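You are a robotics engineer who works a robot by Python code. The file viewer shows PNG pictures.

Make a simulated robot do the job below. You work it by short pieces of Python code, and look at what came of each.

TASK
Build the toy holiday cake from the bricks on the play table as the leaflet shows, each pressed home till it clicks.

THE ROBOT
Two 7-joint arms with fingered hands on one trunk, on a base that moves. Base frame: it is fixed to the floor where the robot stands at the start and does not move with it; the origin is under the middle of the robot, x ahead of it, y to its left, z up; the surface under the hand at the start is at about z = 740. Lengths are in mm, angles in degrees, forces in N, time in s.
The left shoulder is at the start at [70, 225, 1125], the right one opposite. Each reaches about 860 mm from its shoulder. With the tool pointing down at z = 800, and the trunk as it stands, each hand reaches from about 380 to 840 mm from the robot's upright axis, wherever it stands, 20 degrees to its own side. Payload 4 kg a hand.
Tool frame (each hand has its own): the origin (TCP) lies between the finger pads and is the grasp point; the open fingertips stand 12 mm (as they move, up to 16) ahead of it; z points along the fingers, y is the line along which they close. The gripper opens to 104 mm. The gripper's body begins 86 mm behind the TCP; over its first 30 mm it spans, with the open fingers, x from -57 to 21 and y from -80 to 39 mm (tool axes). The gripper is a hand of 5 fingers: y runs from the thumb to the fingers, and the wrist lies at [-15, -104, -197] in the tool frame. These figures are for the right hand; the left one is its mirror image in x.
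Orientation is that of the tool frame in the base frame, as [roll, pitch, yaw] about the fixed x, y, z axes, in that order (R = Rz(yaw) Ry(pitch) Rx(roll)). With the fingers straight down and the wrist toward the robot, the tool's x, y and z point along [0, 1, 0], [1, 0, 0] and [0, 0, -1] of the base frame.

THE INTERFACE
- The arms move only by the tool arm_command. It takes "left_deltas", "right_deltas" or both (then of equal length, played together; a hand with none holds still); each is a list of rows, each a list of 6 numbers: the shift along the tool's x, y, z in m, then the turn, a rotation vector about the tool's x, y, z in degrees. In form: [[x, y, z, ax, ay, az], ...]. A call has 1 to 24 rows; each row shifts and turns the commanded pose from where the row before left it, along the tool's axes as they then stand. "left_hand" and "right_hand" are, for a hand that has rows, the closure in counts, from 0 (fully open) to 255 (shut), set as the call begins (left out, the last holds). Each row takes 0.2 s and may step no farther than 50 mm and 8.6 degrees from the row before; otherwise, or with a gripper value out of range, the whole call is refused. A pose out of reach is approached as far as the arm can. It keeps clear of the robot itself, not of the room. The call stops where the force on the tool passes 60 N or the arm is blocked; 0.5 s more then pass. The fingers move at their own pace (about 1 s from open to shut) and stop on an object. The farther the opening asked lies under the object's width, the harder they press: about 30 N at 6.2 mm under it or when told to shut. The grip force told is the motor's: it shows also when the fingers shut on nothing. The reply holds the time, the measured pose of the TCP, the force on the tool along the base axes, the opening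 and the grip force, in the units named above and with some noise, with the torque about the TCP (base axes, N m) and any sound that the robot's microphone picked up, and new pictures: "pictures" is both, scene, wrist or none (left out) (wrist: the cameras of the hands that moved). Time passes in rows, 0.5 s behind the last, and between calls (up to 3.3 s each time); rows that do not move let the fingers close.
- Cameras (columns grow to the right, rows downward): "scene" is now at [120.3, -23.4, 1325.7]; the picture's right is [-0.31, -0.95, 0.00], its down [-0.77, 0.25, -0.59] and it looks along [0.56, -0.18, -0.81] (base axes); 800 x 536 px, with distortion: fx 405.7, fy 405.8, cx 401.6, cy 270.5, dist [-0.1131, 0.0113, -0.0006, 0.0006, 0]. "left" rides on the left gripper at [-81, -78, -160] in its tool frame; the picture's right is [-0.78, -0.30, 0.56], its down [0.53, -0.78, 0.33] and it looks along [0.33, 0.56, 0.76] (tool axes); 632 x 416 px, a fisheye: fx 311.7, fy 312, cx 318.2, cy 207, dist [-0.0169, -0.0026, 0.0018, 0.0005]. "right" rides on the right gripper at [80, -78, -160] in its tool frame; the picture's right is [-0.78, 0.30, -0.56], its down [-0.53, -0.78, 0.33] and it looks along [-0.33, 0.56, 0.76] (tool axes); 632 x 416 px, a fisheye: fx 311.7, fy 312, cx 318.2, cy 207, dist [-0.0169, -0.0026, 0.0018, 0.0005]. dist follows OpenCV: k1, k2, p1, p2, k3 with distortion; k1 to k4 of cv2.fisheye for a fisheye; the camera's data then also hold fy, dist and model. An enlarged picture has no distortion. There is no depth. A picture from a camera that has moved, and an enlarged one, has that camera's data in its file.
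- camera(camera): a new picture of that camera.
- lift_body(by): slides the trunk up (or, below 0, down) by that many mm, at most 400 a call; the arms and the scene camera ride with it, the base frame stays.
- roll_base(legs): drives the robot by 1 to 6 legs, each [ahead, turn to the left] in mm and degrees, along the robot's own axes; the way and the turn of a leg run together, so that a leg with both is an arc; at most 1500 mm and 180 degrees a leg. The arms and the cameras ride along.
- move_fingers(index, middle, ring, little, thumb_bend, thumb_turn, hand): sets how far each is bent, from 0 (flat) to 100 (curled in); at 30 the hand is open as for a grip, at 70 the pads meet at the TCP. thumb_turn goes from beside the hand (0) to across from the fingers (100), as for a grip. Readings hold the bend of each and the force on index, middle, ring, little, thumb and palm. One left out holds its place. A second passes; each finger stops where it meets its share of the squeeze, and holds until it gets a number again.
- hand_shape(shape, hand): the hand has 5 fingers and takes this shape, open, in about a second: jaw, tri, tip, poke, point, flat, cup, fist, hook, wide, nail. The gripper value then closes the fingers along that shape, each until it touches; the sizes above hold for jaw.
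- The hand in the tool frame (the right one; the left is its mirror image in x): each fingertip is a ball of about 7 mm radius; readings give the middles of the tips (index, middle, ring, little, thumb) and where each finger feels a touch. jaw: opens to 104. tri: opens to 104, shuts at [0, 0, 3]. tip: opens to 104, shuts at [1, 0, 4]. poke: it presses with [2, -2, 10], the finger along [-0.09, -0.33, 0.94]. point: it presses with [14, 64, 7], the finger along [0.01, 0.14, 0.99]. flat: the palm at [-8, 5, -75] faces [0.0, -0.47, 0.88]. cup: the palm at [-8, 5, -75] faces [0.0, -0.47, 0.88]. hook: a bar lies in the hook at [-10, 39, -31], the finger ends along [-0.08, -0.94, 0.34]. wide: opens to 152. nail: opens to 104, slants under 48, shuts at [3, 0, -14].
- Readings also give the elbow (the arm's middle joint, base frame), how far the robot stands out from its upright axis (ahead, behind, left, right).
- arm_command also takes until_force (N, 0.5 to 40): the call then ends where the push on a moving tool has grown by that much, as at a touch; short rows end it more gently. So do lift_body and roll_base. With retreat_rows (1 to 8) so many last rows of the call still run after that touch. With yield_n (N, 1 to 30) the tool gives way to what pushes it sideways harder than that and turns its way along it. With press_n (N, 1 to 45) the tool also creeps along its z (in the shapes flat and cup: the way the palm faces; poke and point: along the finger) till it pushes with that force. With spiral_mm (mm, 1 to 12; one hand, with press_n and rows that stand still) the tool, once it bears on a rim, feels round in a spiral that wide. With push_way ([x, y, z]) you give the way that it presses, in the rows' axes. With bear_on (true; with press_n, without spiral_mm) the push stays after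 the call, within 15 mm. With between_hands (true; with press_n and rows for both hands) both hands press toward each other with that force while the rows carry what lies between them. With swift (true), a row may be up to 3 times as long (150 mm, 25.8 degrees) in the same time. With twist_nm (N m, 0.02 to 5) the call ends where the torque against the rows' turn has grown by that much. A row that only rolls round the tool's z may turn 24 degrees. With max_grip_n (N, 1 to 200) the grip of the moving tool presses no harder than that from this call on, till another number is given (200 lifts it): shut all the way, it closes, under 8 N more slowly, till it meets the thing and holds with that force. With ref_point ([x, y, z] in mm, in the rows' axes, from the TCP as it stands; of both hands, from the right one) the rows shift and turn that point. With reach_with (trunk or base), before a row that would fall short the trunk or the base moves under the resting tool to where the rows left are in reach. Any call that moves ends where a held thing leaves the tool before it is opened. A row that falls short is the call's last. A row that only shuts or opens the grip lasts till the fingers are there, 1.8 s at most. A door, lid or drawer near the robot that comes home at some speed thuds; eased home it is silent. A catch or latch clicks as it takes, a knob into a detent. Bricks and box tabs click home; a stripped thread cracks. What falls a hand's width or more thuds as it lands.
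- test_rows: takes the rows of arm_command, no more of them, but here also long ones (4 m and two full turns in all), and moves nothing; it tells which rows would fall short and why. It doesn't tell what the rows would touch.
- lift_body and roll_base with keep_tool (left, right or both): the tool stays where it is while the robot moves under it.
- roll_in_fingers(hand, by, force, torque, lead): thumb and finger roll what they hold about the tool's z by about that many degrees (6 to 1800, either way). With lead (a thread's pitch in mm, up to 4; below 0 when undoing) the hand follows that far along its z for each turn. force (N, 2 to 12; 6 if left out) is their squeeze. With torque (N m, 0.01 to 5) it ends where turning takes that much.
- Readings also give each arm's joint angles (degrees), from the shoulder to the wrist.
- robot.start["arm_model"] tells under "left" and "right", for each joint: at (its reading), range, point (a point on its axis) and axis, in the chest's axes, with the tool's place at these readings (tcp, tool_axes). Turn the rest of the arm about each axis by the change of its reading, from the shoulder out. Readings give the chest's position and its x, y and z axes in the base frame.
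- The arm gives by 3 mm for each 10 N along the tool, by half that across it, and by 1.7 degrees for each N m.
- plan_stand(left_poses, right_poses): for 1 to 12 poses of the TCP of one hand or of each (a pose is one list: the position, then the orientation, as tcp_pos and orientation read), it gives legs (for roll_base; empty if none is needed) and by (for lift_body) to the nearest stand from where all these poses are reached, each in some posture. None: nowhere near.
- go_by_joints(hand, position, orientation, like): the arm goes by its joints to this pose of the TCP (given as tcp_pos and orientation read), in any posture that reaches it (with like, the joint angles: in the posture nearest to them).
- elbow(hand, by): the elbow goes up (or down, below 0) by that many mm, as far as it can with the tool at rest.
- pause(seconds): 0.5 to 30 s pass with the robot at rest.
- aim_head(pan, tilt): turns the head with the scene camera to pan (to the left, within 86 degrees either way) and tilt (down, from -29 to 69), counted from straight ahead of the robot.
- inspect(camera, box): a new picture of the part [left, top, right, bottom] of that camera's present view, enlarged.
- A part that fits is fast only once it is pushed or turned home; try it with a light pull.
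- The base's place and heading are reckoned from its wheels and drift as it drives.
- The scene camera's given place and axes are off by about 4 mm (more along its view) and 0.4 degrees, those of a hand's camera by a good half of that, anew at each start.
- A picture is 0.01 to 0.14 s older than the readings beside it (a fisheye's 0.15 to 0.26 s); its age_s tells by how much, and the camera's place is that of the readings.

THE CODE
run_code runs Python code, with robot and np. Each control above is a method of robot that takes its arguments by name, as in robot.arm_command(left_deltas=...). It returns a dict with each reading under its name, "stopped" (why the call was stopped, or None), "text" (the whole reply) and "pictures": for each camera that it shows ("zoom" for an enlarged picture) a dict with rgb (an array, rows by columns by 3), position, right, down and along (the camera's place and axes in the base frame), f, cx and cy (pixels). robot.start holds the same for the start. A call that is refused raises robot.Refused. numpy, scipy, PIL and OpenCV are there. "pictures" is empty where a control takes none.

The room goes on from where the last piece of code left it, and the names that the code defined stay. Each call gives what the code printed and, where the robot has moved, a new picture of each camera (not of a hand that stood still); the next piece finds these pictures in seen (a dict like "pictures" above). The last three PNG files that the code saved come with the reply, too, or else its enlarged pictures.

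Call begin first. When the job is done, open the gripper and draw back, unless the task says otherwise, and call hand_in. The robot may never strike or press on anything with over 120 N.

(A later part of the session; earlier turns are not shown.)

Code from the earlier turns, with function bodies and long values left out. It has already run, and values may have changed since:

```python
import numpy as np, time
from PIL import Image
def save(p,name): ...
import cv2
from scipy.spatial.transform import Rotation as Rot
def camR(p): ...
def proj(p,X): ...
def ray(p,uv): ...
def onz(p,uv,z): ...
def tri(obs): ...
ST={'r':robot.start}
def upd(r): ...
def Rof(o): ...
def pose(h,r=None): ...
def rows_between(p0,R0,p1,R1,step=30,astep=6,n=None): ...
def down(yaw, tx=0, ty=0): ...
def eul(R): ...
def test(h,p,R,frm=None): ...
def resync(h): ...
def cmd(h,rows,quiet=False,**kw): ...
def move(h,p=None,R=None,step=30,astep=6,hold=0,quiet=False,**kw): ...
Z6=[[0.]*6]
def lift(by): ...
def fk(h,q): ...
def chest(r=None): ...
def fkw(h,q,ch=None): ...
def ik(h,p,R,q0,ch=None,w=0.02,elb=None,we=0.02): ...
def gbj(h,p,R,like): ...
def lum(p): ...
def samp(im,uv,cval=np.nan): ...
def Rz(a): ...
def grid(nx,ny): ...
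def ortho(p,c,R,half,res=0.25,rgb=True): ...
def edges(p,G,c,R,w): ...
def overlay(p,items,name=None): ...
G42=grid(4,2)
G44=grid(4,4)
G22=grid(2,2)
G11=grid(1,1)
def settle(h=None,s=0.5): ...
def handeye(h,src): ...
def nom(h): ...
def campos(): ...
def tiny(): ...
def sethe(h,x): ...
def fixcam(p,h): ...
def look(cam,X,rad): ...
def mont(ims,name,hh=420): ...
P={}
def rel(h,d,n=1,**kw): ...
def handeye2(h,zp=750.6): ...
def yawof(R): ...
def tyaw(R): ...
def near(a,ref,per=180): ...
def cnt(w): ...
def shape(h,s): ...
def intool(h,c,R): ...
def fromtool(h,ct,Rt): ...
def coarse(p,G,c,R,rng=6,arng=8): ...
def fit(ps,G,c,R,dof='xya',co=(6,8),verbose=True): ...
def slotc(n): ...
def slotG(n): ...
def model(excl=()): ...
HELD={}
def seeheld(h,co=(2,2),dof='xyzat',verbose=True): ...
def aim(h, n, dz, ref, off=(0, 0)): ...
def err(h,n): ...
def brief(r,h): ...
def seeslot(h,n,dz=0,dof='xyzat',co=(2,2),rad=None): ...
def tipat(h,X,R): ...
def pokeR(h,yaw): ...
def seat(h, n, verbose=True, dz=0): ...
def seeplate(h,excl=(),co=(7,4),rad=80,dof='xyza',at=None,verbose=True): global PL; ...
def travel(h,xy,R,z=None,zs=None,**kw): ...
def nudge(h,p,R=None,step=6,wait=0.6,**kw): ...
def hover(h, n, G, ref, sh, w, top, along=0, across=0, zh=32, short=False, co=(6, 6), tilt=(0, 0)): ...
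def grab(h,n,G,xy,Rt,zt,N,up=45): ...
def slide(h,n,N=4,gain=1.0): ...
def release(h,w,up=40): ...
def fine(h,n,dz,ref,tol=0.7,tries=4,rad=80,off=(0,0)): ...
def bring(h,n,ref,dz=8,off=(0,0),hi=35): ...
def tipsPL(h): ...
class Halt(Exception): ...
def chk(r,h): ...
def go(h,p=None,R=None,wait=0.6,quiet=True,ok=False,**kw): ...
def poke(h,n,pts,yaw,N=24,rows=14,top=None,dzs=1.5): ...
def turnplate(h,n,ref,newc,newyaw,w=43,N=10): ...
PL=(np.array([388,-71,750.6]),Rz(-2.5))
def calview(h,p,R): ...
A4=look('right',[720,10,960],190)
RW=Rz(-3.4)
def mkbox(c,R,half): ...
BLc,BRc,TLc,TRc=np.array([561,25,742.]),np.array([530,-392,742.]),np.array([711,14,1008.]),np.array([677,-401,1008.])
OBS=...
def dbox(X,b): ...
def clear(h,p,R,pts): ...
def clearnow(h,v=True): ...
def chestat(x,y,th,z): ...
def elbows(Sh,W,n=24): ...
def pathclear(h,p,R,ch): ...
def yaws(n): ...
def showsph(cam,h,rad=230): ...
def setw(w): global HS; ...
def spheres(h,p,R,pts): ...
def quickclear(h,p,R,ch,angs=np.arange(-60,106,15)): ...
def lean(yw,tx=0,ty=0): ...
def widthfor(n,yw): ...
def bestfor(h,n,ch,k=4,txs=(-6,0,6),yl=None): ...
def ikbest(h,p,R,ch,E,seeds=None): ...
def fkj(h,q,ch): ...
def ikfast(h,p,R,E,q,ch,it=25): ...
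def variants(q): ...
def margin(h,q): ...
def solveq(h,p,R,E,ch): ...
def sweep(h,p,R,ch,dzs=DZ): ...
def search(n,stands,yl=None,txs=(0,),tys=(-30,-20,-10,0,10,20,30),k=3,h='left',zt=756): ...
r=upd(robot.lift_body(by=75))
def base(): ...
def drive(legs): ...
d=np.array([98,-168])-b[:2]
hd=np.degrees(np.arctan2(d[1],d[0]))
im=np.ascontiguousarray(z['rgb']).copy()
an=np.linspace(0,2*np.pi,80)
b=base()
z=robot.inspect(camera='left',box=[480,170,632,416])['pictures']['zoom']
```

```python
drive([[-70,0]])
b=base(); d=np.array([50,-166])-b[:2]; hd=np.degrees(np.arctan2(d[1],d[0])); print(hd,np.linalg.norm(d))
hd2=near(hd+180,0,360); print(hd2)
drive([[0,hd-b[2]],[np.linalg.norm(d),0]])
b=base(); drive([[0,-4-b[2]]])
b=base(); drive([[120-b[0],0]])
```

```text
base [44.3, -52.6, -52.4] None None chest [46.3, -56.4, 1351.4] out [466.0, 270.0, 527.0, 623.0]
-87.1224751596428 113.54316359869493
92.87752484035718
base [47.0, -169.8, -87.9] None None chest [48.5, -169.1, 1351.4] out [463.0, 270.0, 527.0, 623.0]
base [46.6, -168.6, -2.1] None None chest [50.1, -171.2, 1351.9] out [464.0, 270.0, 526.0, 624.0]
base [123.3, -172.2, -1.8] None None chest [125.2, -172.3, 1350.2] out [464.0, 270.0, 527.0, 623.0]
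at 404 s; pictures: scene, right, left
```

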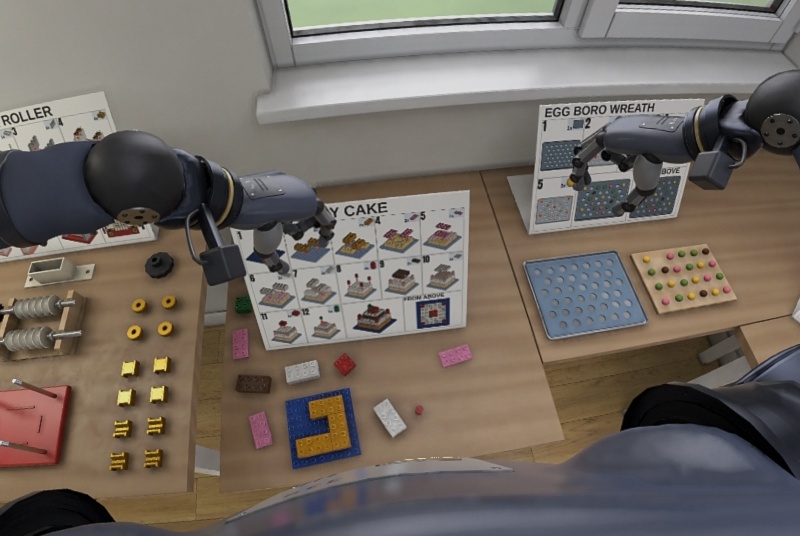

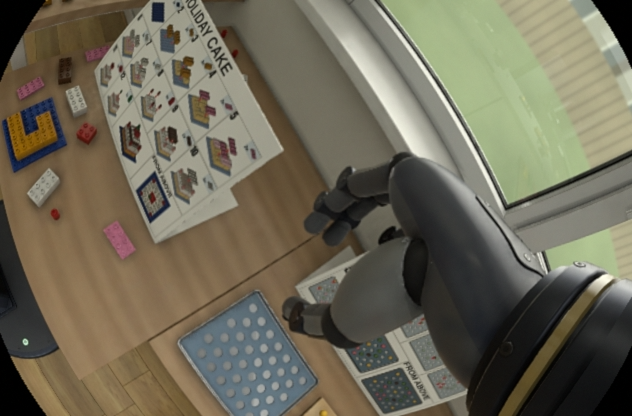

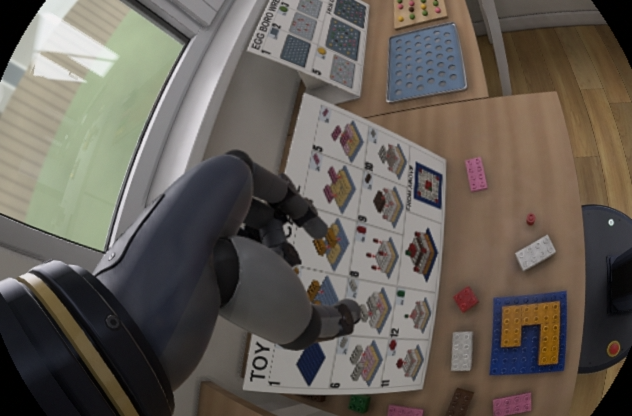

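```python
drive([[0,-25-base()[2]]]); settle()
go('left',[440,-150,1000],down(-70)); print(ST['r']['left_joint angles'],ST['r']['left_elbow'])
def reloc(h,names,apply=True):
    # shift the map (parts, plate, obstacles) by the odometry error seen on parts that have not moved
    global PL,RW
    A=[];B_=[]
    for n in names:
        if n=='plate': G=model(); c0,R0=PL
        else: G=G22 if n=='red' else G44 if n=='top' else G42; c0,R0=P[n]
        z=look(h,c0,np.abs(G[:,:2]).max()+35); c,R,i=fit(z,G,c0,R0,dof='xya',co=(12 if n!='plate' else 7.5,4),verbose=False)
        print(n,c-c0,'%.2f'%(yawof(R)-yawof(R0)),i and (i['studs'],round(i['mad'],2)))
        if i and i['mad']<0.12 and i['studs']>=min(7,len(G)): A.append(c0[:2]);B_.append(c[:2])
    A=np.array(A);B_=np.array(B_); a=A-A.mean(0); b=B_-B_.mean(0)
    th=np.degrees(np.arctan2((a[:,0]*b[:,1]-a[:,1]*b[:,0]).sum(),(a*b).sum())); Q=Rz(th); t=np.r_[B_.mean(0),0]-Q@np.r_[A.mean(0),0]
    print('turn %.2f'%th,'shift at plate',Q@PL[0]+t-PL[0],'res',np.abs(A@Q[:2,:2].T+t[:2]-B_).max())
    if apply:
        PL=(Q@PL[0]+t,Q@PL[1])
        for n in P: P[n]=(Q@P[n][0]+t,Q@P[n][1])
        for n in OBS: OBS[n]=(Q@OBS[n][0]+t,Q@OBS[n][1],OBS[n][2])
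        global MAP; MAP=(Q@MAP[0],Q@MAP[1]+t)
MAP=(np.eye(3),np.zeros(3))
reloc('left',['w2','p1','red','w1','plate'],apply=False); tiny()
```

```text
base [122.3, -171.2, -25.6] None None chest [124.2, -172.2, 1350.4] out [464.0, 270.0, 526.0, 624.0]
!! off target [ 34.1 -73.7  59.5] 8.0
l t=407.6 p=[474.1, -223.7, 1059.5] F=[-0.4, -0.2, -0.3] w=44.6 gf=0.0 ff=[0.0, 0.0, 0.0, 0.1, 0.0, 0.1] {'left hand out of reach, approached as far as the arm can': 'row 4 (row 4: joint 4 at its end (1 is at the shoulder); short by 16.0 mm and 1.0 degrees)', 'stops so far': 2}
Traceback (most recent call last):
  File "code66", line 3, in <module>
    go('left',[440,-150,1000],down(-70)); print(ST['r']['left_joint angles'],ST['r']['left_elbow'])
    ~~^^^^^^^^^^^^^^^^^^^^^^^^^^^^^^^^^^
  File "code48", line 13, in go
    if np.linalg.norm(pose(h)[0]-p)>8 or np.degrees(Rot.from_matrix(pose(h)[1].T@R).magnitude())>4: raise Halt('fell short')
                                                                                                    ^^^^^^^^^^^^^^^^^^^^^^^^
Halt: fell short
at 408 s; pictures: scene, right, left
```

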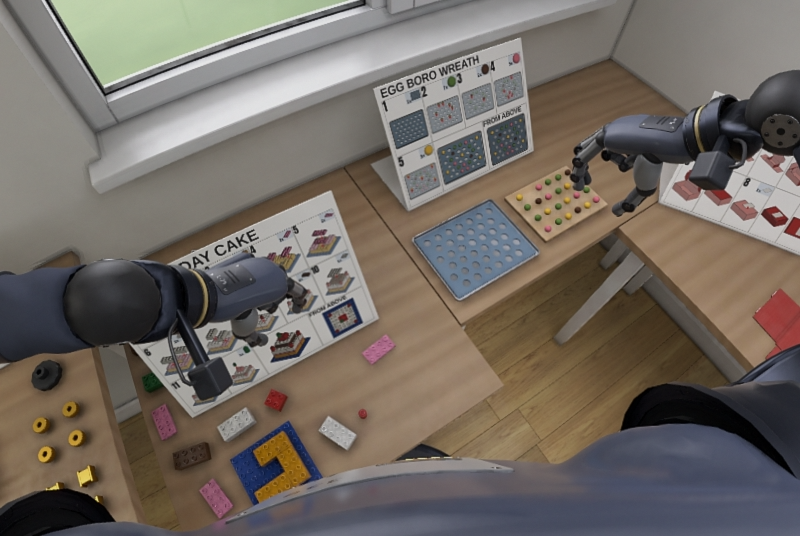

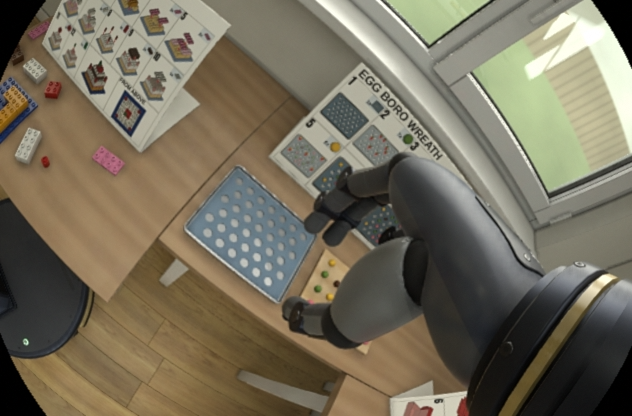

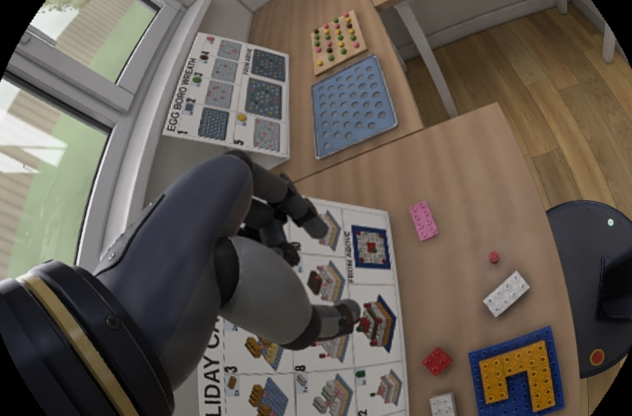

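```python
settle()
def reloc(h,names,apply=True):
    global PL,RW,MAP
    A=[];B_=[]
    for n in names:
        if n=='plate': G=model(); c0,R0=PL
        else: G=G22 if n=='red' else G44 if n=='top' else G42; c0,R0=P[n]
        z=look(h,c0,np.abs(G[:,:2]).max()+35); c,R,i=fit(z,G,c0,R0,dof='xya',co=(12 if n!='plate' else 7.5,4),verbose=False)
        print(n,c-c0,'%.2f'%(yawof(R)-yawof(R0)),i and (i['studs'],round(i['mad'],2)))
        if i and i['mad']<0.15 and i['studs']>=min(7,len(G)): A.append(c0[:2]);B_.append(c[:2])
    A=np.array(A);B_=np.array(B_); a=A-A.mean(0); b=B_-B_.mean(0)
    th=np.degrees(np.arctan2((a[:,0]*b[:,1]-a[:,1]*b[:,0]).sum(),(a*b).sum())); Q=Rz(th); t=np.r_[B_.mean(0),0]-Q@np.r_[A.mean(0),0]
    print('turn %.2f'%th,'shift at plate',Q@PL[0]+t-PL[0],'res',np.abs(A@Q[:2,:2].T+t[:2]-B_).max())
    if apply: remap(Q,t)
    return Q,t
def remap(Q,t):
    global PL,MAP
    PL=(Q@PL[0]+t,Q@PL[1])
    for n in P: P[n]=(Q@P[n][0]+t,Q@P[n][1])
    for n in OBS: OBS[n]=(Q@OBS[n][0]+t,Q@OBS[n][1],OBS[n][2])
    MAP=(Q@MAP[0],Q@MAP[1]+t)
MAP=(np.eye(3),np.zeros(3))
Q,t=reloc('left',['w2','p1','red','plate'],apply=False); tiny(); clearnow('left')
```

```text
w2 [-4.92 -5.52  0.  ] -0.40 (8, 0.01)
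p1 [-6.29 -6.04  0.  ] -0.39 (8, 0.03)
red [-4.87 -6.53  0.  ] -0.44 (4, 0.01)
plate [-3.46 -5.84  0.  ] -0.09 (64, 0.09)
turn -0.48 shift at plate [-3.88 -5.59  0.  ] res 0.4685334255631801
clear [('board', 187, 11), ('web', 213, 0), ('dough', 240, 29)] q [78.5, 60.0, -103.0, 143.9, 42.8, -52.1, 44.2] elbow [564.8, 171.7, 1309.5]
at 408 s; pictures: scene, t.png
```

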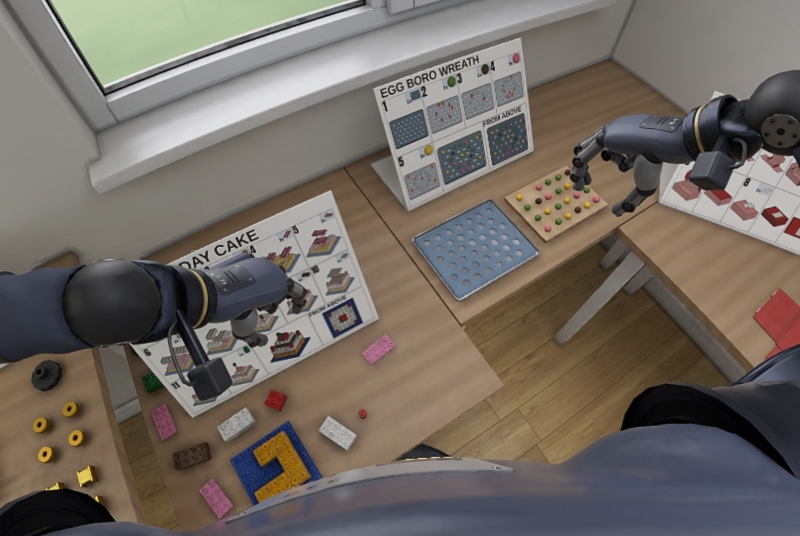

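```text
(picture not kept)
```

```python
del OBS['web']
def strut(y):
    x0=749+(y-12)*0.08; a=np.array([x0,y,742.]); b=np.array([x0-72,y+5.7,940.]); ez=(b-a)/np.linalg.norm(b-a); ey=Rz(-4.6)[:,1]; ex=np.cross(ey,ez); ex/=np.linalg.norm(ex); ey=np.cross(ez,ex)
    return mkbox((a+b)/2-ex*30,np.c_[ex,ey,ez],[30,5,108])
OBS['stL']=strut(-72); OBS['stR']=strut(-317)
remap(Q,t)
def sgo(h,p,R=None,step=35,astep=10,minc=25,v=False,**kw):
    # in stages, with the clearance checked after each
    p0,R0=pose(h); p=np.array(p,float); R=R0 if R is None else R
    rv=Rot.from_matrix(R0.T@R).as_rotvec(); n=int(max(1,np.ceil(np.linalg.norm(p-p0)/step),np.ceil(np.degrees(np.linalg.norm(rv))/astep)))
    mn=1e9
    for k in range(1,n+1):
        pk=p0+(p-p0)*k/n; Rk=R0@Rot.from_rotvec(rv*k/n).as_matrix()
        q=np.array(ST['r'][h+'_joint angles']); E=fkj(h,q,chest())[2][3]; qk,e,ee=ikfast(h,pk,Rk,E,q,chest())
        o=clear(h,pk,Rk,fkj(h,qk,chest())[2]); nm=min(o,key=lambda s:o[s][0])
        if o[nm][0]<minc: clearnow(h); raise Halt(f'next stage would leave {o[nm][0]:.0f} mm to {nm} (sphere {o[nm][1]})')
        go(h,pk,Rk,wait=0,step=20,**kw); mn=min(mn,clearnow(h,v))
    settle(); print('least',round(mn),end=' '); clearnow(h)
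setw(45)
sgo('left',[600,-100,1110],down(-80),step=80); sgo('left',[800,20,1110],down(-95),step=60)
z=look('left',[800,-120,760],190); save(z,'a0.png')
```

```text
least 119 clear [('board', 119, 0), ('stL', 167, 1), ('stR', 240, 0)] q [89.2, 86.9, -98.5, 128.5, 94.0, -47.3, -16.3] elbow [461.2, 278.0, 1347.7]
least 84 clear [('board', 128, 0), ('dough', 130, 13), ('wall', 140, 16)] q [84.6, 71.5, -90.6, 68.5, 126.8, -74.1, -79.2] elbow [529.9, 222.6, 1344.1]
at 417 s; pictures: scene, left, a0.png
```

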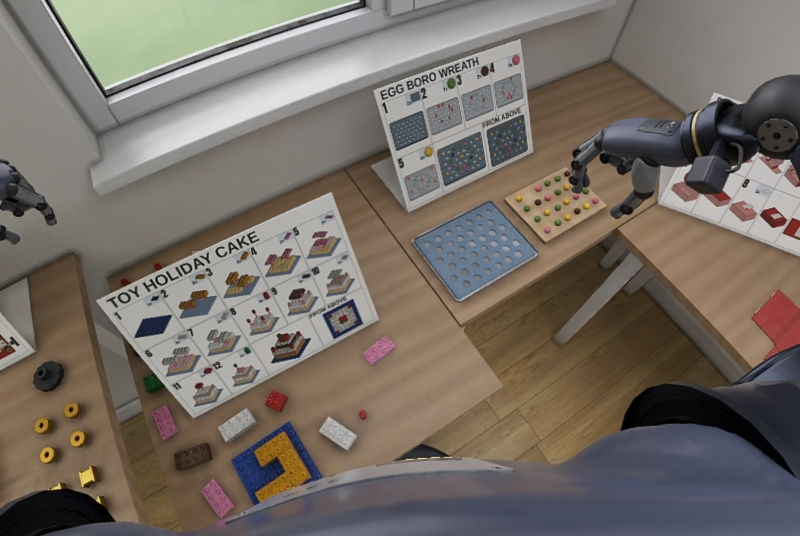

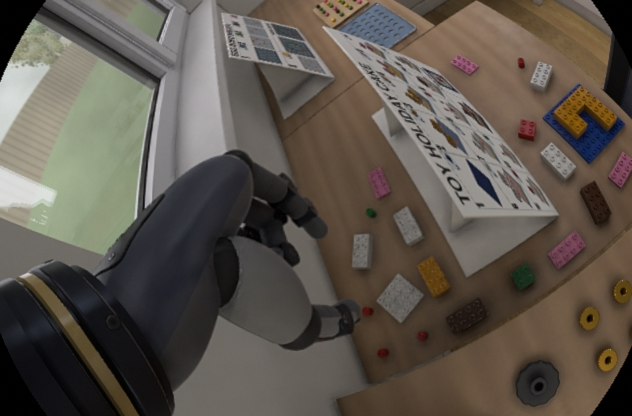

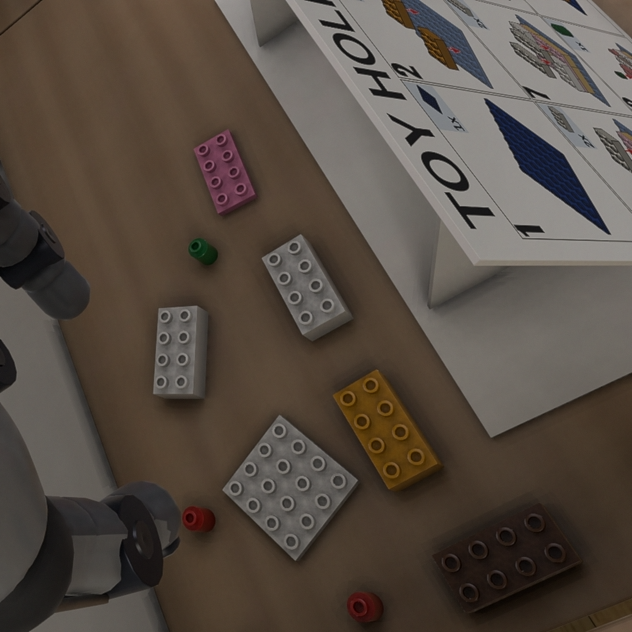

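```python
print('struts',onz(z,[[430,306],[259,45]],743),'foot corner',onz(z,[491,437],743))
print('TL',onz(z,[474,262],1003), MAP[0]@TLc+MAP[1])
print('wall foot',onz(z,[[58,322],[163,630]],740))
ims=[]
for n,zt,G in [('o4',763.5,G42),('top',750.7,G44),('b2',763.5,G42),('w3',763.5,G42),('w4',763.5,G42),('p4',750.7,G42)]:
    c0,R0=P[n]; zz=look('left',c0,50); print(n,c0,end=' '); c,R,i=fit(zz,G,[c0[0],c0[1],zt],R0,dof='xya',co=(7,5)); P[n]=(c,R)
def seeround(h,n,zt=763.5,rng=8,rad=24):
    c0=np.r_[P[n][0][:2],zt]; zz=look(h,c0,rad); print(n,c0,end=' '); c,R,i=fit(zz,G11,c0,np.eye(3),dof='xy',co=(rng,0)); P[n]=(c,np.eye(3)); return overlay(zz,[(G11,c,R)])
for n in ['r2','r3','r4','g']: ims.append(seeround('left',n))
mont(ims,'a0.png',250)
def drawobs(p,name):
    im=np.ascontiguousarray(p['rgb']).copy()
    for n in ['board','stL','stR','sill','ltable']:
        c,R,hf=OBS[n]
        for ax in range(3):
            o=[i for i in range(3) if i!=ax]
            for s1 in(-1,1):
                for s2 in(-1,1):
                    X=c+np.linspace(-1,1,60)[:,None]*hf[ax]*R[:,ax]+s1*hf[o[0]]*R[:,o[0]]+s2*hf[o[1]]*R[:,o[1]]
                    X=X[(X-p['position'])@p['along']>30]
                    if len(X)>1: cv2.polylines(im,[np.clip(np.round(proj(p,X)),-5000,5000).astype(np.int32)],False,(0,255,0),1)
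    Image.fromarray(im).save(name)
drawobs(z['full'],'a1.png')
```

```text
struts [[ 733.33  -79.82  743.  ]
 [ 712.87 -331.97  743.  ]] foot corner [751.45   3.14 743.  ]
TL [ 711.23    5.36 1003.  ] [ 707.8     5.67 1008.  ]
wall foot [[ 975.37 -239.38  740.  ]
 [ 995.37    4.73  740.  ]]
o4 [793.28 -28.7  763.5 ] fit [797.71 -28.17 763.5 ] [ 0.   0.  88.1] {'n': 195, 'studs': 8, 'mad': 0.0, 'r': 2.92, 'sc': 0.5}
top [866.01 -31.98 750.7 ] fit [870.26 -31.65 750.7 ] [ 0.    0.   19.93] {'n': 387, 'studs': 16, 'mad': 0.03, 'r': 2.89, 'sc': 0.5}
b2 [779.55  59.45 763.5 ] fit [783.19  59.96 763.5 ] [ 0.    0.   -2.16] {'n': 195, 'studs': 8, 'mad': 0.03, 'r': 2.94, 'sc': 0.5}
w3 [ 881.11 -149.77  763.5 ] fit [ 889.94 -148.08  763.5 ] [ 0.    0.   57.65] {'n': 195, 'studs': 8, 'mad': 0.01, 'r': 2.86, 'sc': 0.5}
w4 [ 780.03 -135.49  763.5 ] fit [ 773.23 -133.18  763.5 ] [ 0.    0.   85.23] {'n': 99, 'studs': 4, 'mad': 0.02, 'r': 2.87, 'sc': 0.24}
p4 [ 781.68 -255.43  750.7 ] fit [ 776.11 -251.7   750.7 ] [ 0.    0.   79.44] {'n': 99, 'studs': 4, 'mad': 0.03, 'r': 2.82, 'sc': 0.24}
r2 [926.84 -41.09 763.5 ] fit [933.92 -41.46 763.5 ] [0. 0. 0.] {'n': 26, 'studs': 1, 'mad': 0.03, 'r': 2.84, 'sc': 0.5}
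r3 [933.87  41.59 763.5 ] fit [941.71  41.34 763.5 ] [0. 0. 0.] {'n': 26, 'studs': 1, 'mad': 0.02, 'r': 2.87, 'sc': 0.5}
r4 [857.81  47.97 763.5 ] fit [864.07  48.98 763.5 ] [0. 0. 0.] {'n': 26, 'studs': 1, 'mad': 0.01, 'r': 2.93, 'sc': 0.5}
g [ 828.48 -207.84  763.5 ] fit [ 837.38 -205.11  763.5 ] [0. 0. 0.] {'n': 26, 'studs': 1, 'mad': 0.03, 'r': 2.83, 'sc': 0.5}
at 417 s; pictures: a0.png, a1.png
```

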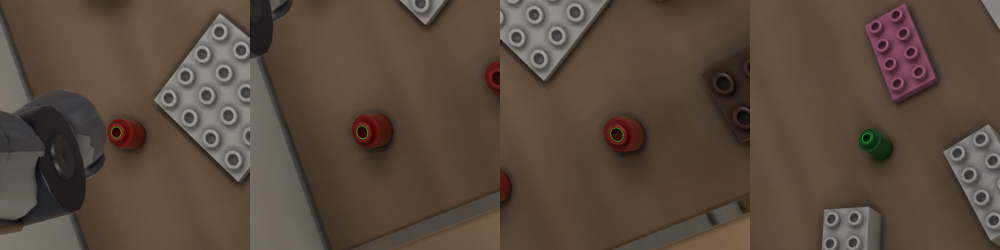

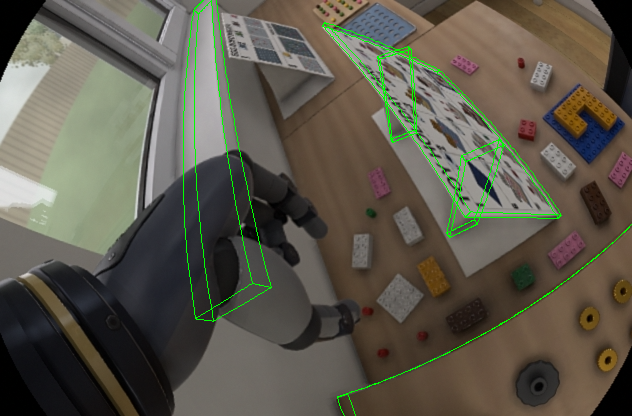

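```python
for n,zt,G in [('w4',763.5,G42),('p4',750.7,G42)]:
    c0,R0=P[n]; c0=c0+[14,0,0]; zz=look('left',c0,50); print(n,end=' '); c,R,i=fit(zz,G,[c0[0],c0[1],zt],R0,dof='xya',co=(7,5)); P[n]=(c,R)
for n in('board','stL','stR'): OBS[n]=(OBS[n][0]+[3,0,0],)+OBS[n][1:]
def slift(h,by,minc=20,**kw):
    p,R=pose(h); pts=fkj(h,np.array(ST['r'][h+'_joint angles']),chest())[2]; mn=(1e9,)
    for dz in np.linspace(0,by,max(2,int(abs(by)/10)+1))[1:]:
        o=clear(h,p+[0,0,dz],R,pts+[0,0,dz]); nm=min(o,key=lambda s:o[s][0]); mn=min(mn,(round(o[nm][0]),nm,int(o[nm][1]),round(dz)))
    print('sweep least',mn)
    if mn[0]<minc: raise Halt('sweep too tight')
    r=upd(robot.lift_body(by=float(by),**kw))
    if r['stopped'] or 'heard' in r: brief(r,h)
    if r['stopped']: raise Halt(r['stopped'])
    settle(); print('chest z',r['chest position'][2],end=' '); clearnow(h)
shape('left','tri'); cmd('left',Z6,grip=cnt(77),quiet=True); setw(77)
c,R=P['o4']; Rt=lean(near(yawof(R),-90),0,-8)
sgo('left',[c[0]+10,c[1],1100],Rt)
slift('left',-180,until_force=8)
sgo('left',[c[0],c[1],800],Rt,step=30,v=True,until_force=5)
z=look('left',c,55); c,R,i=fit(z,G42,c,R,dof='xyza',co=(5,3)); P['o4']=(c,R); overlay(z,[(G42,c,R)],'a0.png')
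```

```text
w4 fit [ 789.18 -134.5   763.5 ] [ 0.    0.   85.23] {'n': 195, 'studs': 8, 'mad': 0.02, 'r': 2.88, 'sc': 0.5}
p4 fit [ 791.82 -254.62  750.7 ] [ 0.    0.   79.43] {'n': 195, 'studs': 8, 'mad': 0.03, 'r': 2.83, 'sc': 0.5}
least 104 clear [('wall', 104, 19), ('board', 122, 1), ('sill', 132, 11)] q [84.9, 61.5, -94.1, 58.9, 130.8, -76.5, -73.8] elbow [563.8, 179.3, 1340.1]
sweep least (57, 'sill', 8, -180)
chest z 1176.7 clear [('sill', 58, 8), ('dough', 60, 24), ('board', 82, 14)] q [85.1, 61.5, -94.8, 59.1, 131.2, -76.1, -73.9] elbow [563.3, 177.3, 1161.6]
clear [('dough', 60, 24), ('sill', 62, 8), ('board', 63, 20)] q [81.8, 61.1, -94.2, 58.4, 131.6, -74.1, -75.9] elbow [563.7, 175.3, 1148.8]
clear [('board', 49, 20), ('dough', 64, 24), ('ltable', 68, 12)] q [79.3, 60.3, -93.9, 57.8, 131.7, -72.6, -76.9] elbow [566.6, 172.8, 1142.4]
clear [('board', 36, 20), ('ltable', 58, 12), ('dough', 63, 24)] q [75.5, 59.6, -92.9, 56.3, 132.5, -70.6, -79.9] elbow [566.8, 173.9, 1129.8]
clear [('board', 29, 20), ('ltable', 57, 13), ('dough', 67, 24)] q [72.6, 58.2, -92.3, 54.7, 132.5, -68.8, -81.6] elbow [565.3, 162.5, 1119.3]
clear [('board', 36, 20), ('ltable', 54, 13), ('stL', 62, 0)] q [69.4, 56.9, -91.4, 52.6, 133.2, -67.6, -84.1] elbow [563.6, 157.6, 1104.7]
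least 29 clear [('board', 36, 20), ('ltable', 53, 13), ('stL', 62, 0)] q [69.4, 57.0, -91.4, 52.6, 133.2, -67.6, -84.1] elbow [563.6, 157.6, 1104.7]
fit [797.53 -28.11 763.32] [ 0.   0.  88.1] {'n': 196, 'studs': 8, 'mad': 0.02, 'r': 2.9, 'sc': 0.5}
at 441 s; pictures: scene, right, left, a0.png
```

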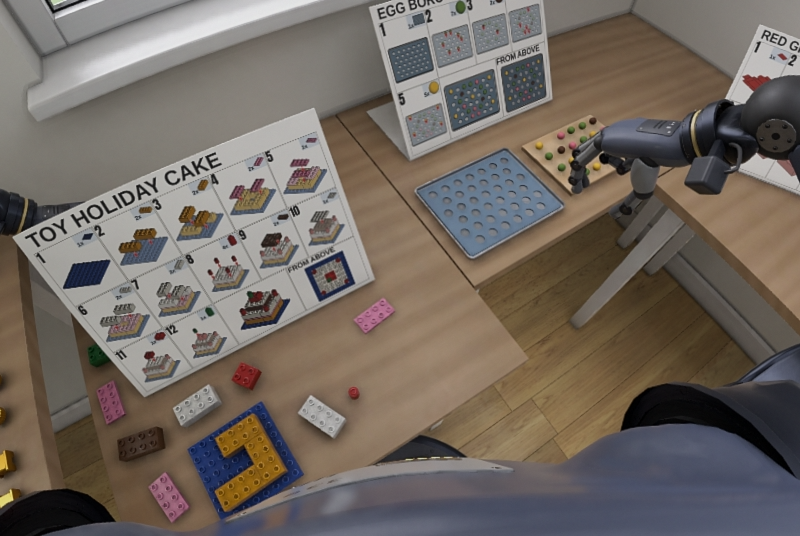

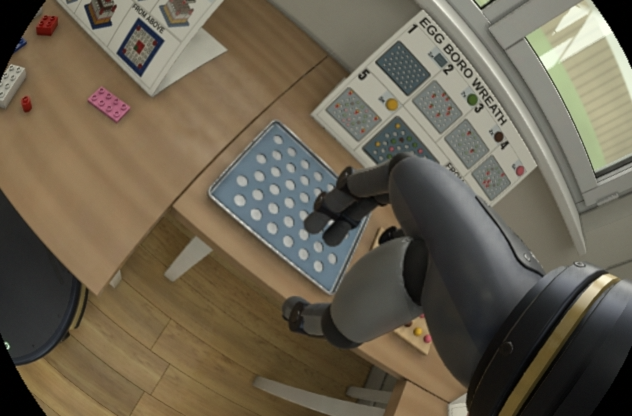

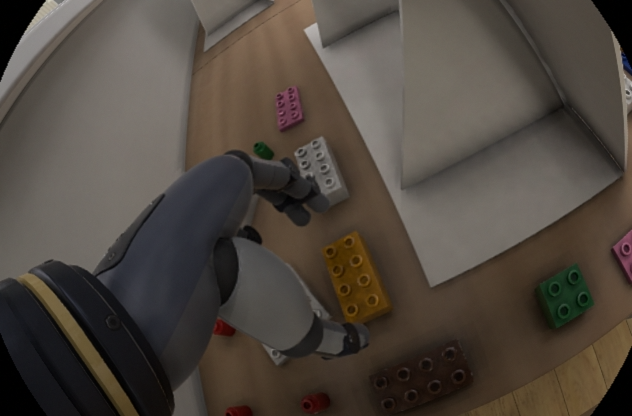

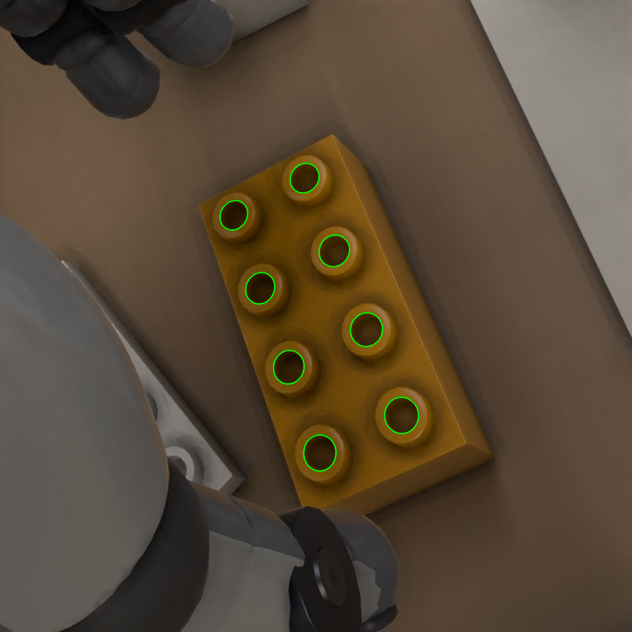

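```python
def grab2(h,n,G,Rt,zt,N,off=(0,0,0),minc=12,up=30):
    c,R=P[n]; xy=c[:2]+(Rt@np.array(off,float))[:2]
    sgo(h,[xy[0],xy[1],zt+14],Rt,step=20,until_force=4,minc=minc)
    pm,Rm=pose(h); r=rel(h,np.array([xy[0],xy[1],zt])-pm,n=7,until_force=3,quiet=True)
    if r['stopped']:
        brief(r,h)
        if pose(h)[0][2]>zt+2.5: raise Halt('touched early')
    r=cmd(h,Z6*2,grip=255,max_grip_n=N); HELD[h]=(G,)+intool(h,c,R); clearnow(h)
    chk(rel(h,[0,0,up],n=6,until_force=6,quiet=True),h); settle(); brief(ST['r'],h)
    return seeheld(h,co=(4,5) if len(G)>1 else (5,0),dof='xyzat' if len(G)>1 else 'xy')
Rt=lean(near(yawof(R),-90),0,-8)
a=grab2('left','o4',G42,Rt,755.5,12); mont([a],'a0.png',400)
sgo('left',[c[0]+12,c[1],920],Rt,step=30,until_force=6)
slift('left',230)
```

```text
least 36 clear [('ltable', 37, 17), ('board', 46, 20), ('lstuff', 47, 19)] q [66.7, 54.1, -92.8, 47.8, 136.1, -66.6, -88.2] elbow [568.5, 146.3, 1093.9]
l t=446.9 p=[797.4, -29.1, 755.9] F=[0.1, 0.4, -0.1] w=58.1 gf=11.9 ff=[6.0, 5.5, 0.0, 0.0, 11.3, 0.0] {'left_mean force': [-0.15, -0.16, 0.06], 'left_touch': [[-8.0, 30.9, 3.3], [9.5, 30.0, 3.9], None, None, [-0.3, -31.9, 3.0]], 'stops so far': 2}
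clear [('ltable', 34, 18), ('lstuff', 41, 19), ('stL', 46, 0)] q [65.3, 52.2, -92.1, 44.8, 136.5, -66.7, -89.7] elbow [573.6, 137.6, 1084.5]
l t=449.1 p=[797.0, -28.6, 786.2] F=[-0.4, 0.3, -0.8] w=58.2 gf=11.7 ff=[6.1, 5.5, 0.1, 0.0, 11.7, 0.0] {'left_mean force': [0.1, 0.06, -0.07], 'left_touch': [[-7.7, 31.0, 4.0], [9.0, 31.4, 3.9], None, None, [0.8, -32.3, 3.1]], 'stops so far': 2}
held in tool [-1.12 -1.38 -6.61] rpy [ 0.04  0.14 87.63] (8, 0.01)
least 33 clear [('sill', 54, 8), ('dough', 59, 24), ('board', 84, 20)] q [84.4, 60.9, -93.1, 57.9, 130.1, -77.2, -73.7] elbow [565.9, 174.3, 1158.3]
sweep least (54, 'sill', 8, 10)
chest z 1402.9 clear [('wall', 102, 19), ('board', 160, 1), ('sill', 164, 0)] q [85.1, 60.9, -93.9, 58.0, 130.5, -77.2, -73.7] elbow [564.4, 173.3, 1386.5]
at 461 s; pictures: scene, right, left, a0.png
```

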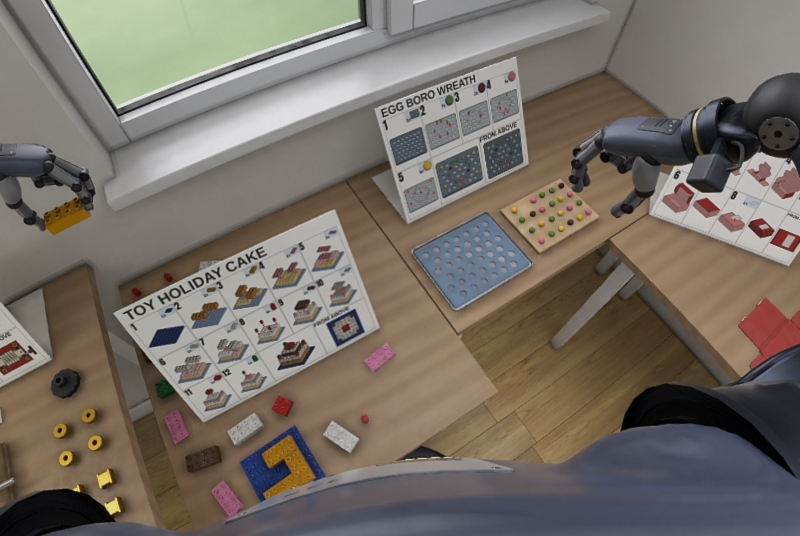

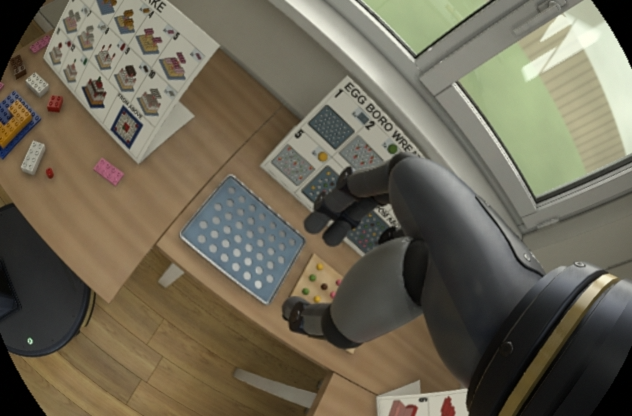

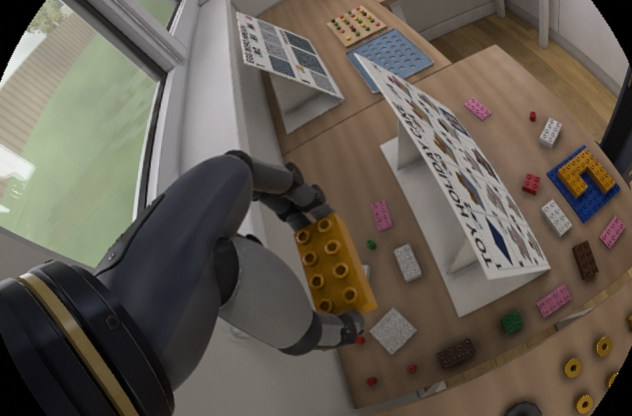

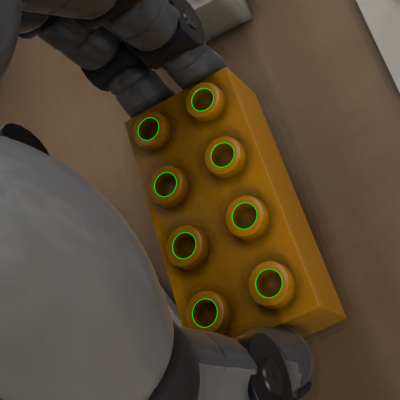

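```python
def Wd(x,y): return (MAP[0]@[x,y,0]+MAP[1])[:2]
def putdown(h,n,xy,ref,top,w,lean_ok=True):
    G,ct,Rt=HELD[h]; R0=pose(h)[1]
    if len(G)>1:
        Rw=R0@Rt; Rl=Rz(yawof(Rw)); Rm=Rl@Rt.T
    else: Rm=HELD[h+'_R']
    Rm=Rz(ref-tyaw(Rm))@Rm
    p=np.r_[xy,top]-Rm@ct
    p0=pose(h)[0]
    if p0[0]>640: sgo(h,[590,(p0[1]+p[1])/2,max(p0[2],1075)],Rm,step=90,astep=20)
    sgo(h,[p[0],p[1],1000 if p0[0]>640 else max(p0[2],850)],Rm,step=90,astep=20,minc=15)
    sgo(h,p+[0,0,40],Rm,step=90,minc=8)
    a=seeheld(h,co=(4,5) if len(G)>1 else (4,0),dof='xyzat' if len(G)>1 else 'xy'); G,ct,Rt=HELD[h]
    if len(G)>1:
        Rm=Rz(yawof(Rm@Rt))@Rt.T
    p=np.r_[xy,top]-Rm@ct
    go(h,p+[0,0,7],Rm,step=10,until_force=4)
    r=rel(h,[0,0,-12],n=16,until_force=1.8)
    c,R=fromtool(h,ct,Rt); print('put at',c)
    cmd(h,Z6*2,grip=cnt(w),quiet=True,max_grip_n=20); HELD.pop(h)
    chk(rel(h,[0,0,45],n=6,quiet=True),h); settle()
    z=look(h,c,max(25,np.abs(G).max()+26)); c,R,i=fit(z,G,np.r_[c[:2],top],Rz(yawof(R)) if len(G)>1 else np.eye(3),dof='xya' if len(G)>1 else 'xy',co=(6,6 if len(G)>1 else 0)); P[n]=(c,R)
    return overlay(z,[(G,c,R)])
a=putdown('left','o4',Wd(468,-232),-90,763.5,75); mont([a],'a0.png',300)
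```

```text
least 130 clear [('board', 163, 0), ('stL', 212, 1), ('stR', 244, 0)] q [84.2, 77.6, -95.4, 120.3, 107.7, -50.8, -28.8] elbow [502.9, 246.4, 1396.4]
least 146 clear [('stR', 146, 0), ('board', 159, 11), ('stL', 198, 1)] q [62.7, 53.5, -104.4, 125.1, 48.9, -34.3, 21.3] elbow [563.5, 146.0, 1304.8]
least 55 clear [('board', 55, 11), ('stR', 83, 8), ('stL', 94, 19)] q [45.8, 37.9, -111.2, 87.9, 41.9, -9.5, 16.5] elbow [540.5, 89.4, 1210.9]
held in tool [-1.08 -1.62 -6.56] rpy [-0.09 -0.35 89.34] (8, 0.02)
l t=480.0 p=[464.1, -240.2, 756.2] F=[0.2, 0.2, 1.1] w=57.2 gf=12.3 ff=[6.2, 5.2, 0.1, 0.0, 11.5, 0.1] STOP=stopped in row 13 (left hand): the force on the tool changed by as much as was asked; the  {'left_touch': [[-9.6, 31.0, 4.3], [9.0, 31.2, 4.6], None, None, [-0.5, -32.9, 2.8]], 'stops so far': 2}
put at [ 463.93 -238.55  762.84]
fit [ 463.79 -240.3   763.5 ] [ 0.    0.   89.71] {'n': 195, 'studs': 8, 'mad': 0.03, 'r': 2.89, 'sc': 0.5}
at 484 s; pictures: scene, left, a0.png
```

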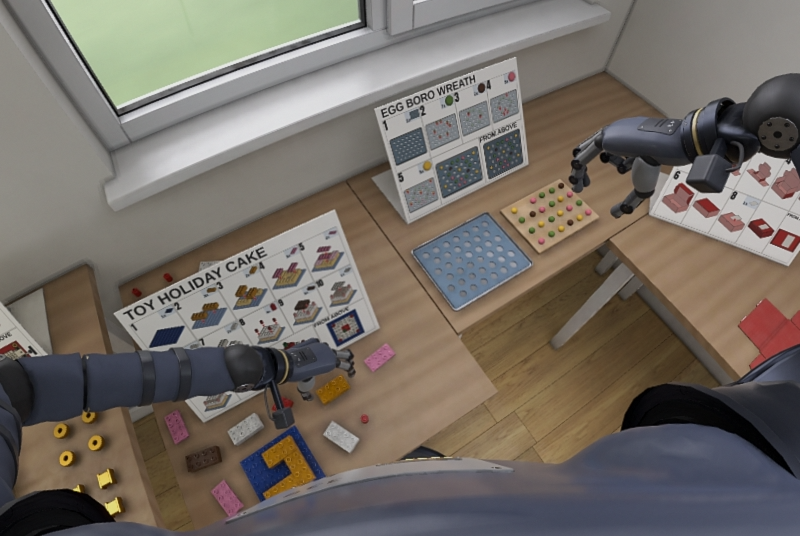

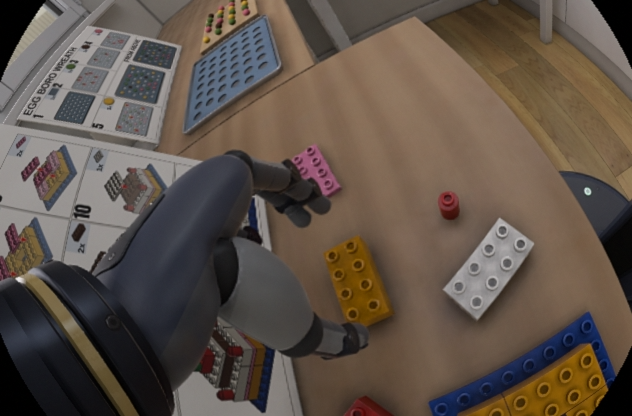

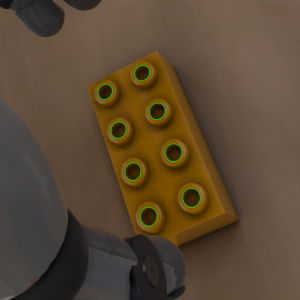

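```python
def grabflat(h,n,G,Rt,N,off=(0,0,0),minc=12,up=30,raise_=0.0):
    c,R=P[n]; xy=c[:2]+(Rt@np.array(off,float))[:2]
    sgo(h,[xy[0],xy[1],768],Rt,step=20,until_force=4,minc=minc)
    pm,Rm=pose(h); rel(h,np.array([xy[0],xy[1],759])-pm,n=4,until_force=3,quiet=True)
    r=rel(h,[0,0,-12],n=16,until_force=1.8)
    if pose(h)[0][2]>755.5: raise Halt('touched early')
    if raise_: rel(h,[0,0,raise_],quiet=True)
    r=cmd(h,Z6*2,grip=255,max_grip_n=N); HELD[h]=(G,)+intool(h,c,R); clearnow(h)
    chk(rel(h,[0,0,up],n=6,until_force=6,quiet=True),h); settle(); brief(ST['r'],h)
    return seeheld(h,co=(5,6))
c,R=P['p1']; Rt=lean(near(yawof(R),-90),0,0); cmd('left',Z6,grip=cnt(77),quiet=True)
sgo('left',[c[0],c[1],805],Rt,step=60)
z=look('left',c,50); c,R,i=fit(z,G42,c,R,dof='xyza',co=(5,3)); P['p1']=(c,R); Rt=lean(near(yawof(R),-90),0,0)
a=grabflat('left','p1',G42,Rt,8); mont([a],'a0.png',500)
```

```text
least 56 clear [('board', 55, 11), ('stR', 70, 16), ('stL', 158, 25)] q [35.9, 22.3, -91.7, 80.9, 24.3, -28.6, 23.3] elbow [495.8, 14.9, 1151.1]
fit [ 466.39 -359.89  750.17] [  0.     0.   -85.32] {'n': 196, 'studs': 8, 'mad': 0.01, 'r': 2.91, 'sc': 0.5}
least 41 clear [('board', 41, 11), ('stR', 81, 17), ('stL', 148, 25)] q [33.7, 19.1, -92.3, 72.4, 24.2, -22.7, 21.9] elbow [480.9, 4.7, 1138.7]
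l t=494.1 p=[470.0, -361.4, 752.5] F=[0.2, -0.2, 1.3] w=77.2 gf=0.1 ff=[0.0, 1.0, 0.1, 0.1, 0.0, 0.1] STOP=stopped in row 14 (left hand): the force on the tool changed by as much as was asked; the  {'left_touch': [None, [12.5, 46.8, 11.4], None, None, None], 'stops so far': 2}
l t=495.6 p=[467.2, -360.3, 753.4] F=[0.5, 0.0, 3.0] w=59.3 gf=4.9 ff=[1.4, 2.3, 0.0, 0.0, 4.3, 0.1] {'left_mean force': [0.04, -0.11, 0.69], 'left_touch': [[-8.9, 32.0, 6.6], [9.7, 31.9, 7.4], None, None, [0.6, -30.7, 7.0]], 'stops so far': 2}
clear [('board', 32, 11), ('stR', 82, 17), ('stL', 144, 25)] q [33.4, 17.0, -93.1, 67.4, 25.3, -19.7, 20.9] elbow [479.3, -6.8, 1133.5]
l t=496.8 p=[467.7, -360.1, 761.9] F=[-0.1, 0.1, 0.2] w=31.3 gf=0.1 ff=[0.1, 0.1, 0.0, 0.0, 0.1, 0.0] STOP=stopped in row 4 (left hand): the held thing left the tool; the commanded pose is now the  {'stops so far': 2}
Traceback (most recent call last):
  File "code73", line 15, in <module>
    a=grabflat('left','p1',G42,Rt,8); mont([a],'a0.png',500)
  File "code73", line 10, in grabflat
    chk(rel(h,[0,0,up],n=6,until_force=6,quiet=True),h); settle(); brief(ST['r'],h)
    ~~~^^^^^^^^^^^^^^^^^^^^^^^^^^^^^^^^^^^^^^^^^^^^^^^^
  File "code48", line 4, in chk
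    if r['stopped']: brief(r,h); raise Halt(r['stopped'])
                                 ^^^^^^^^^^^^^^^^^^^^^^^^
Halt: stopped in row 4 (left hand): the held thing left the tool; the commanded pose is now the measured one
at 497 s; pictures: scene, left, 824_zoom.png
```

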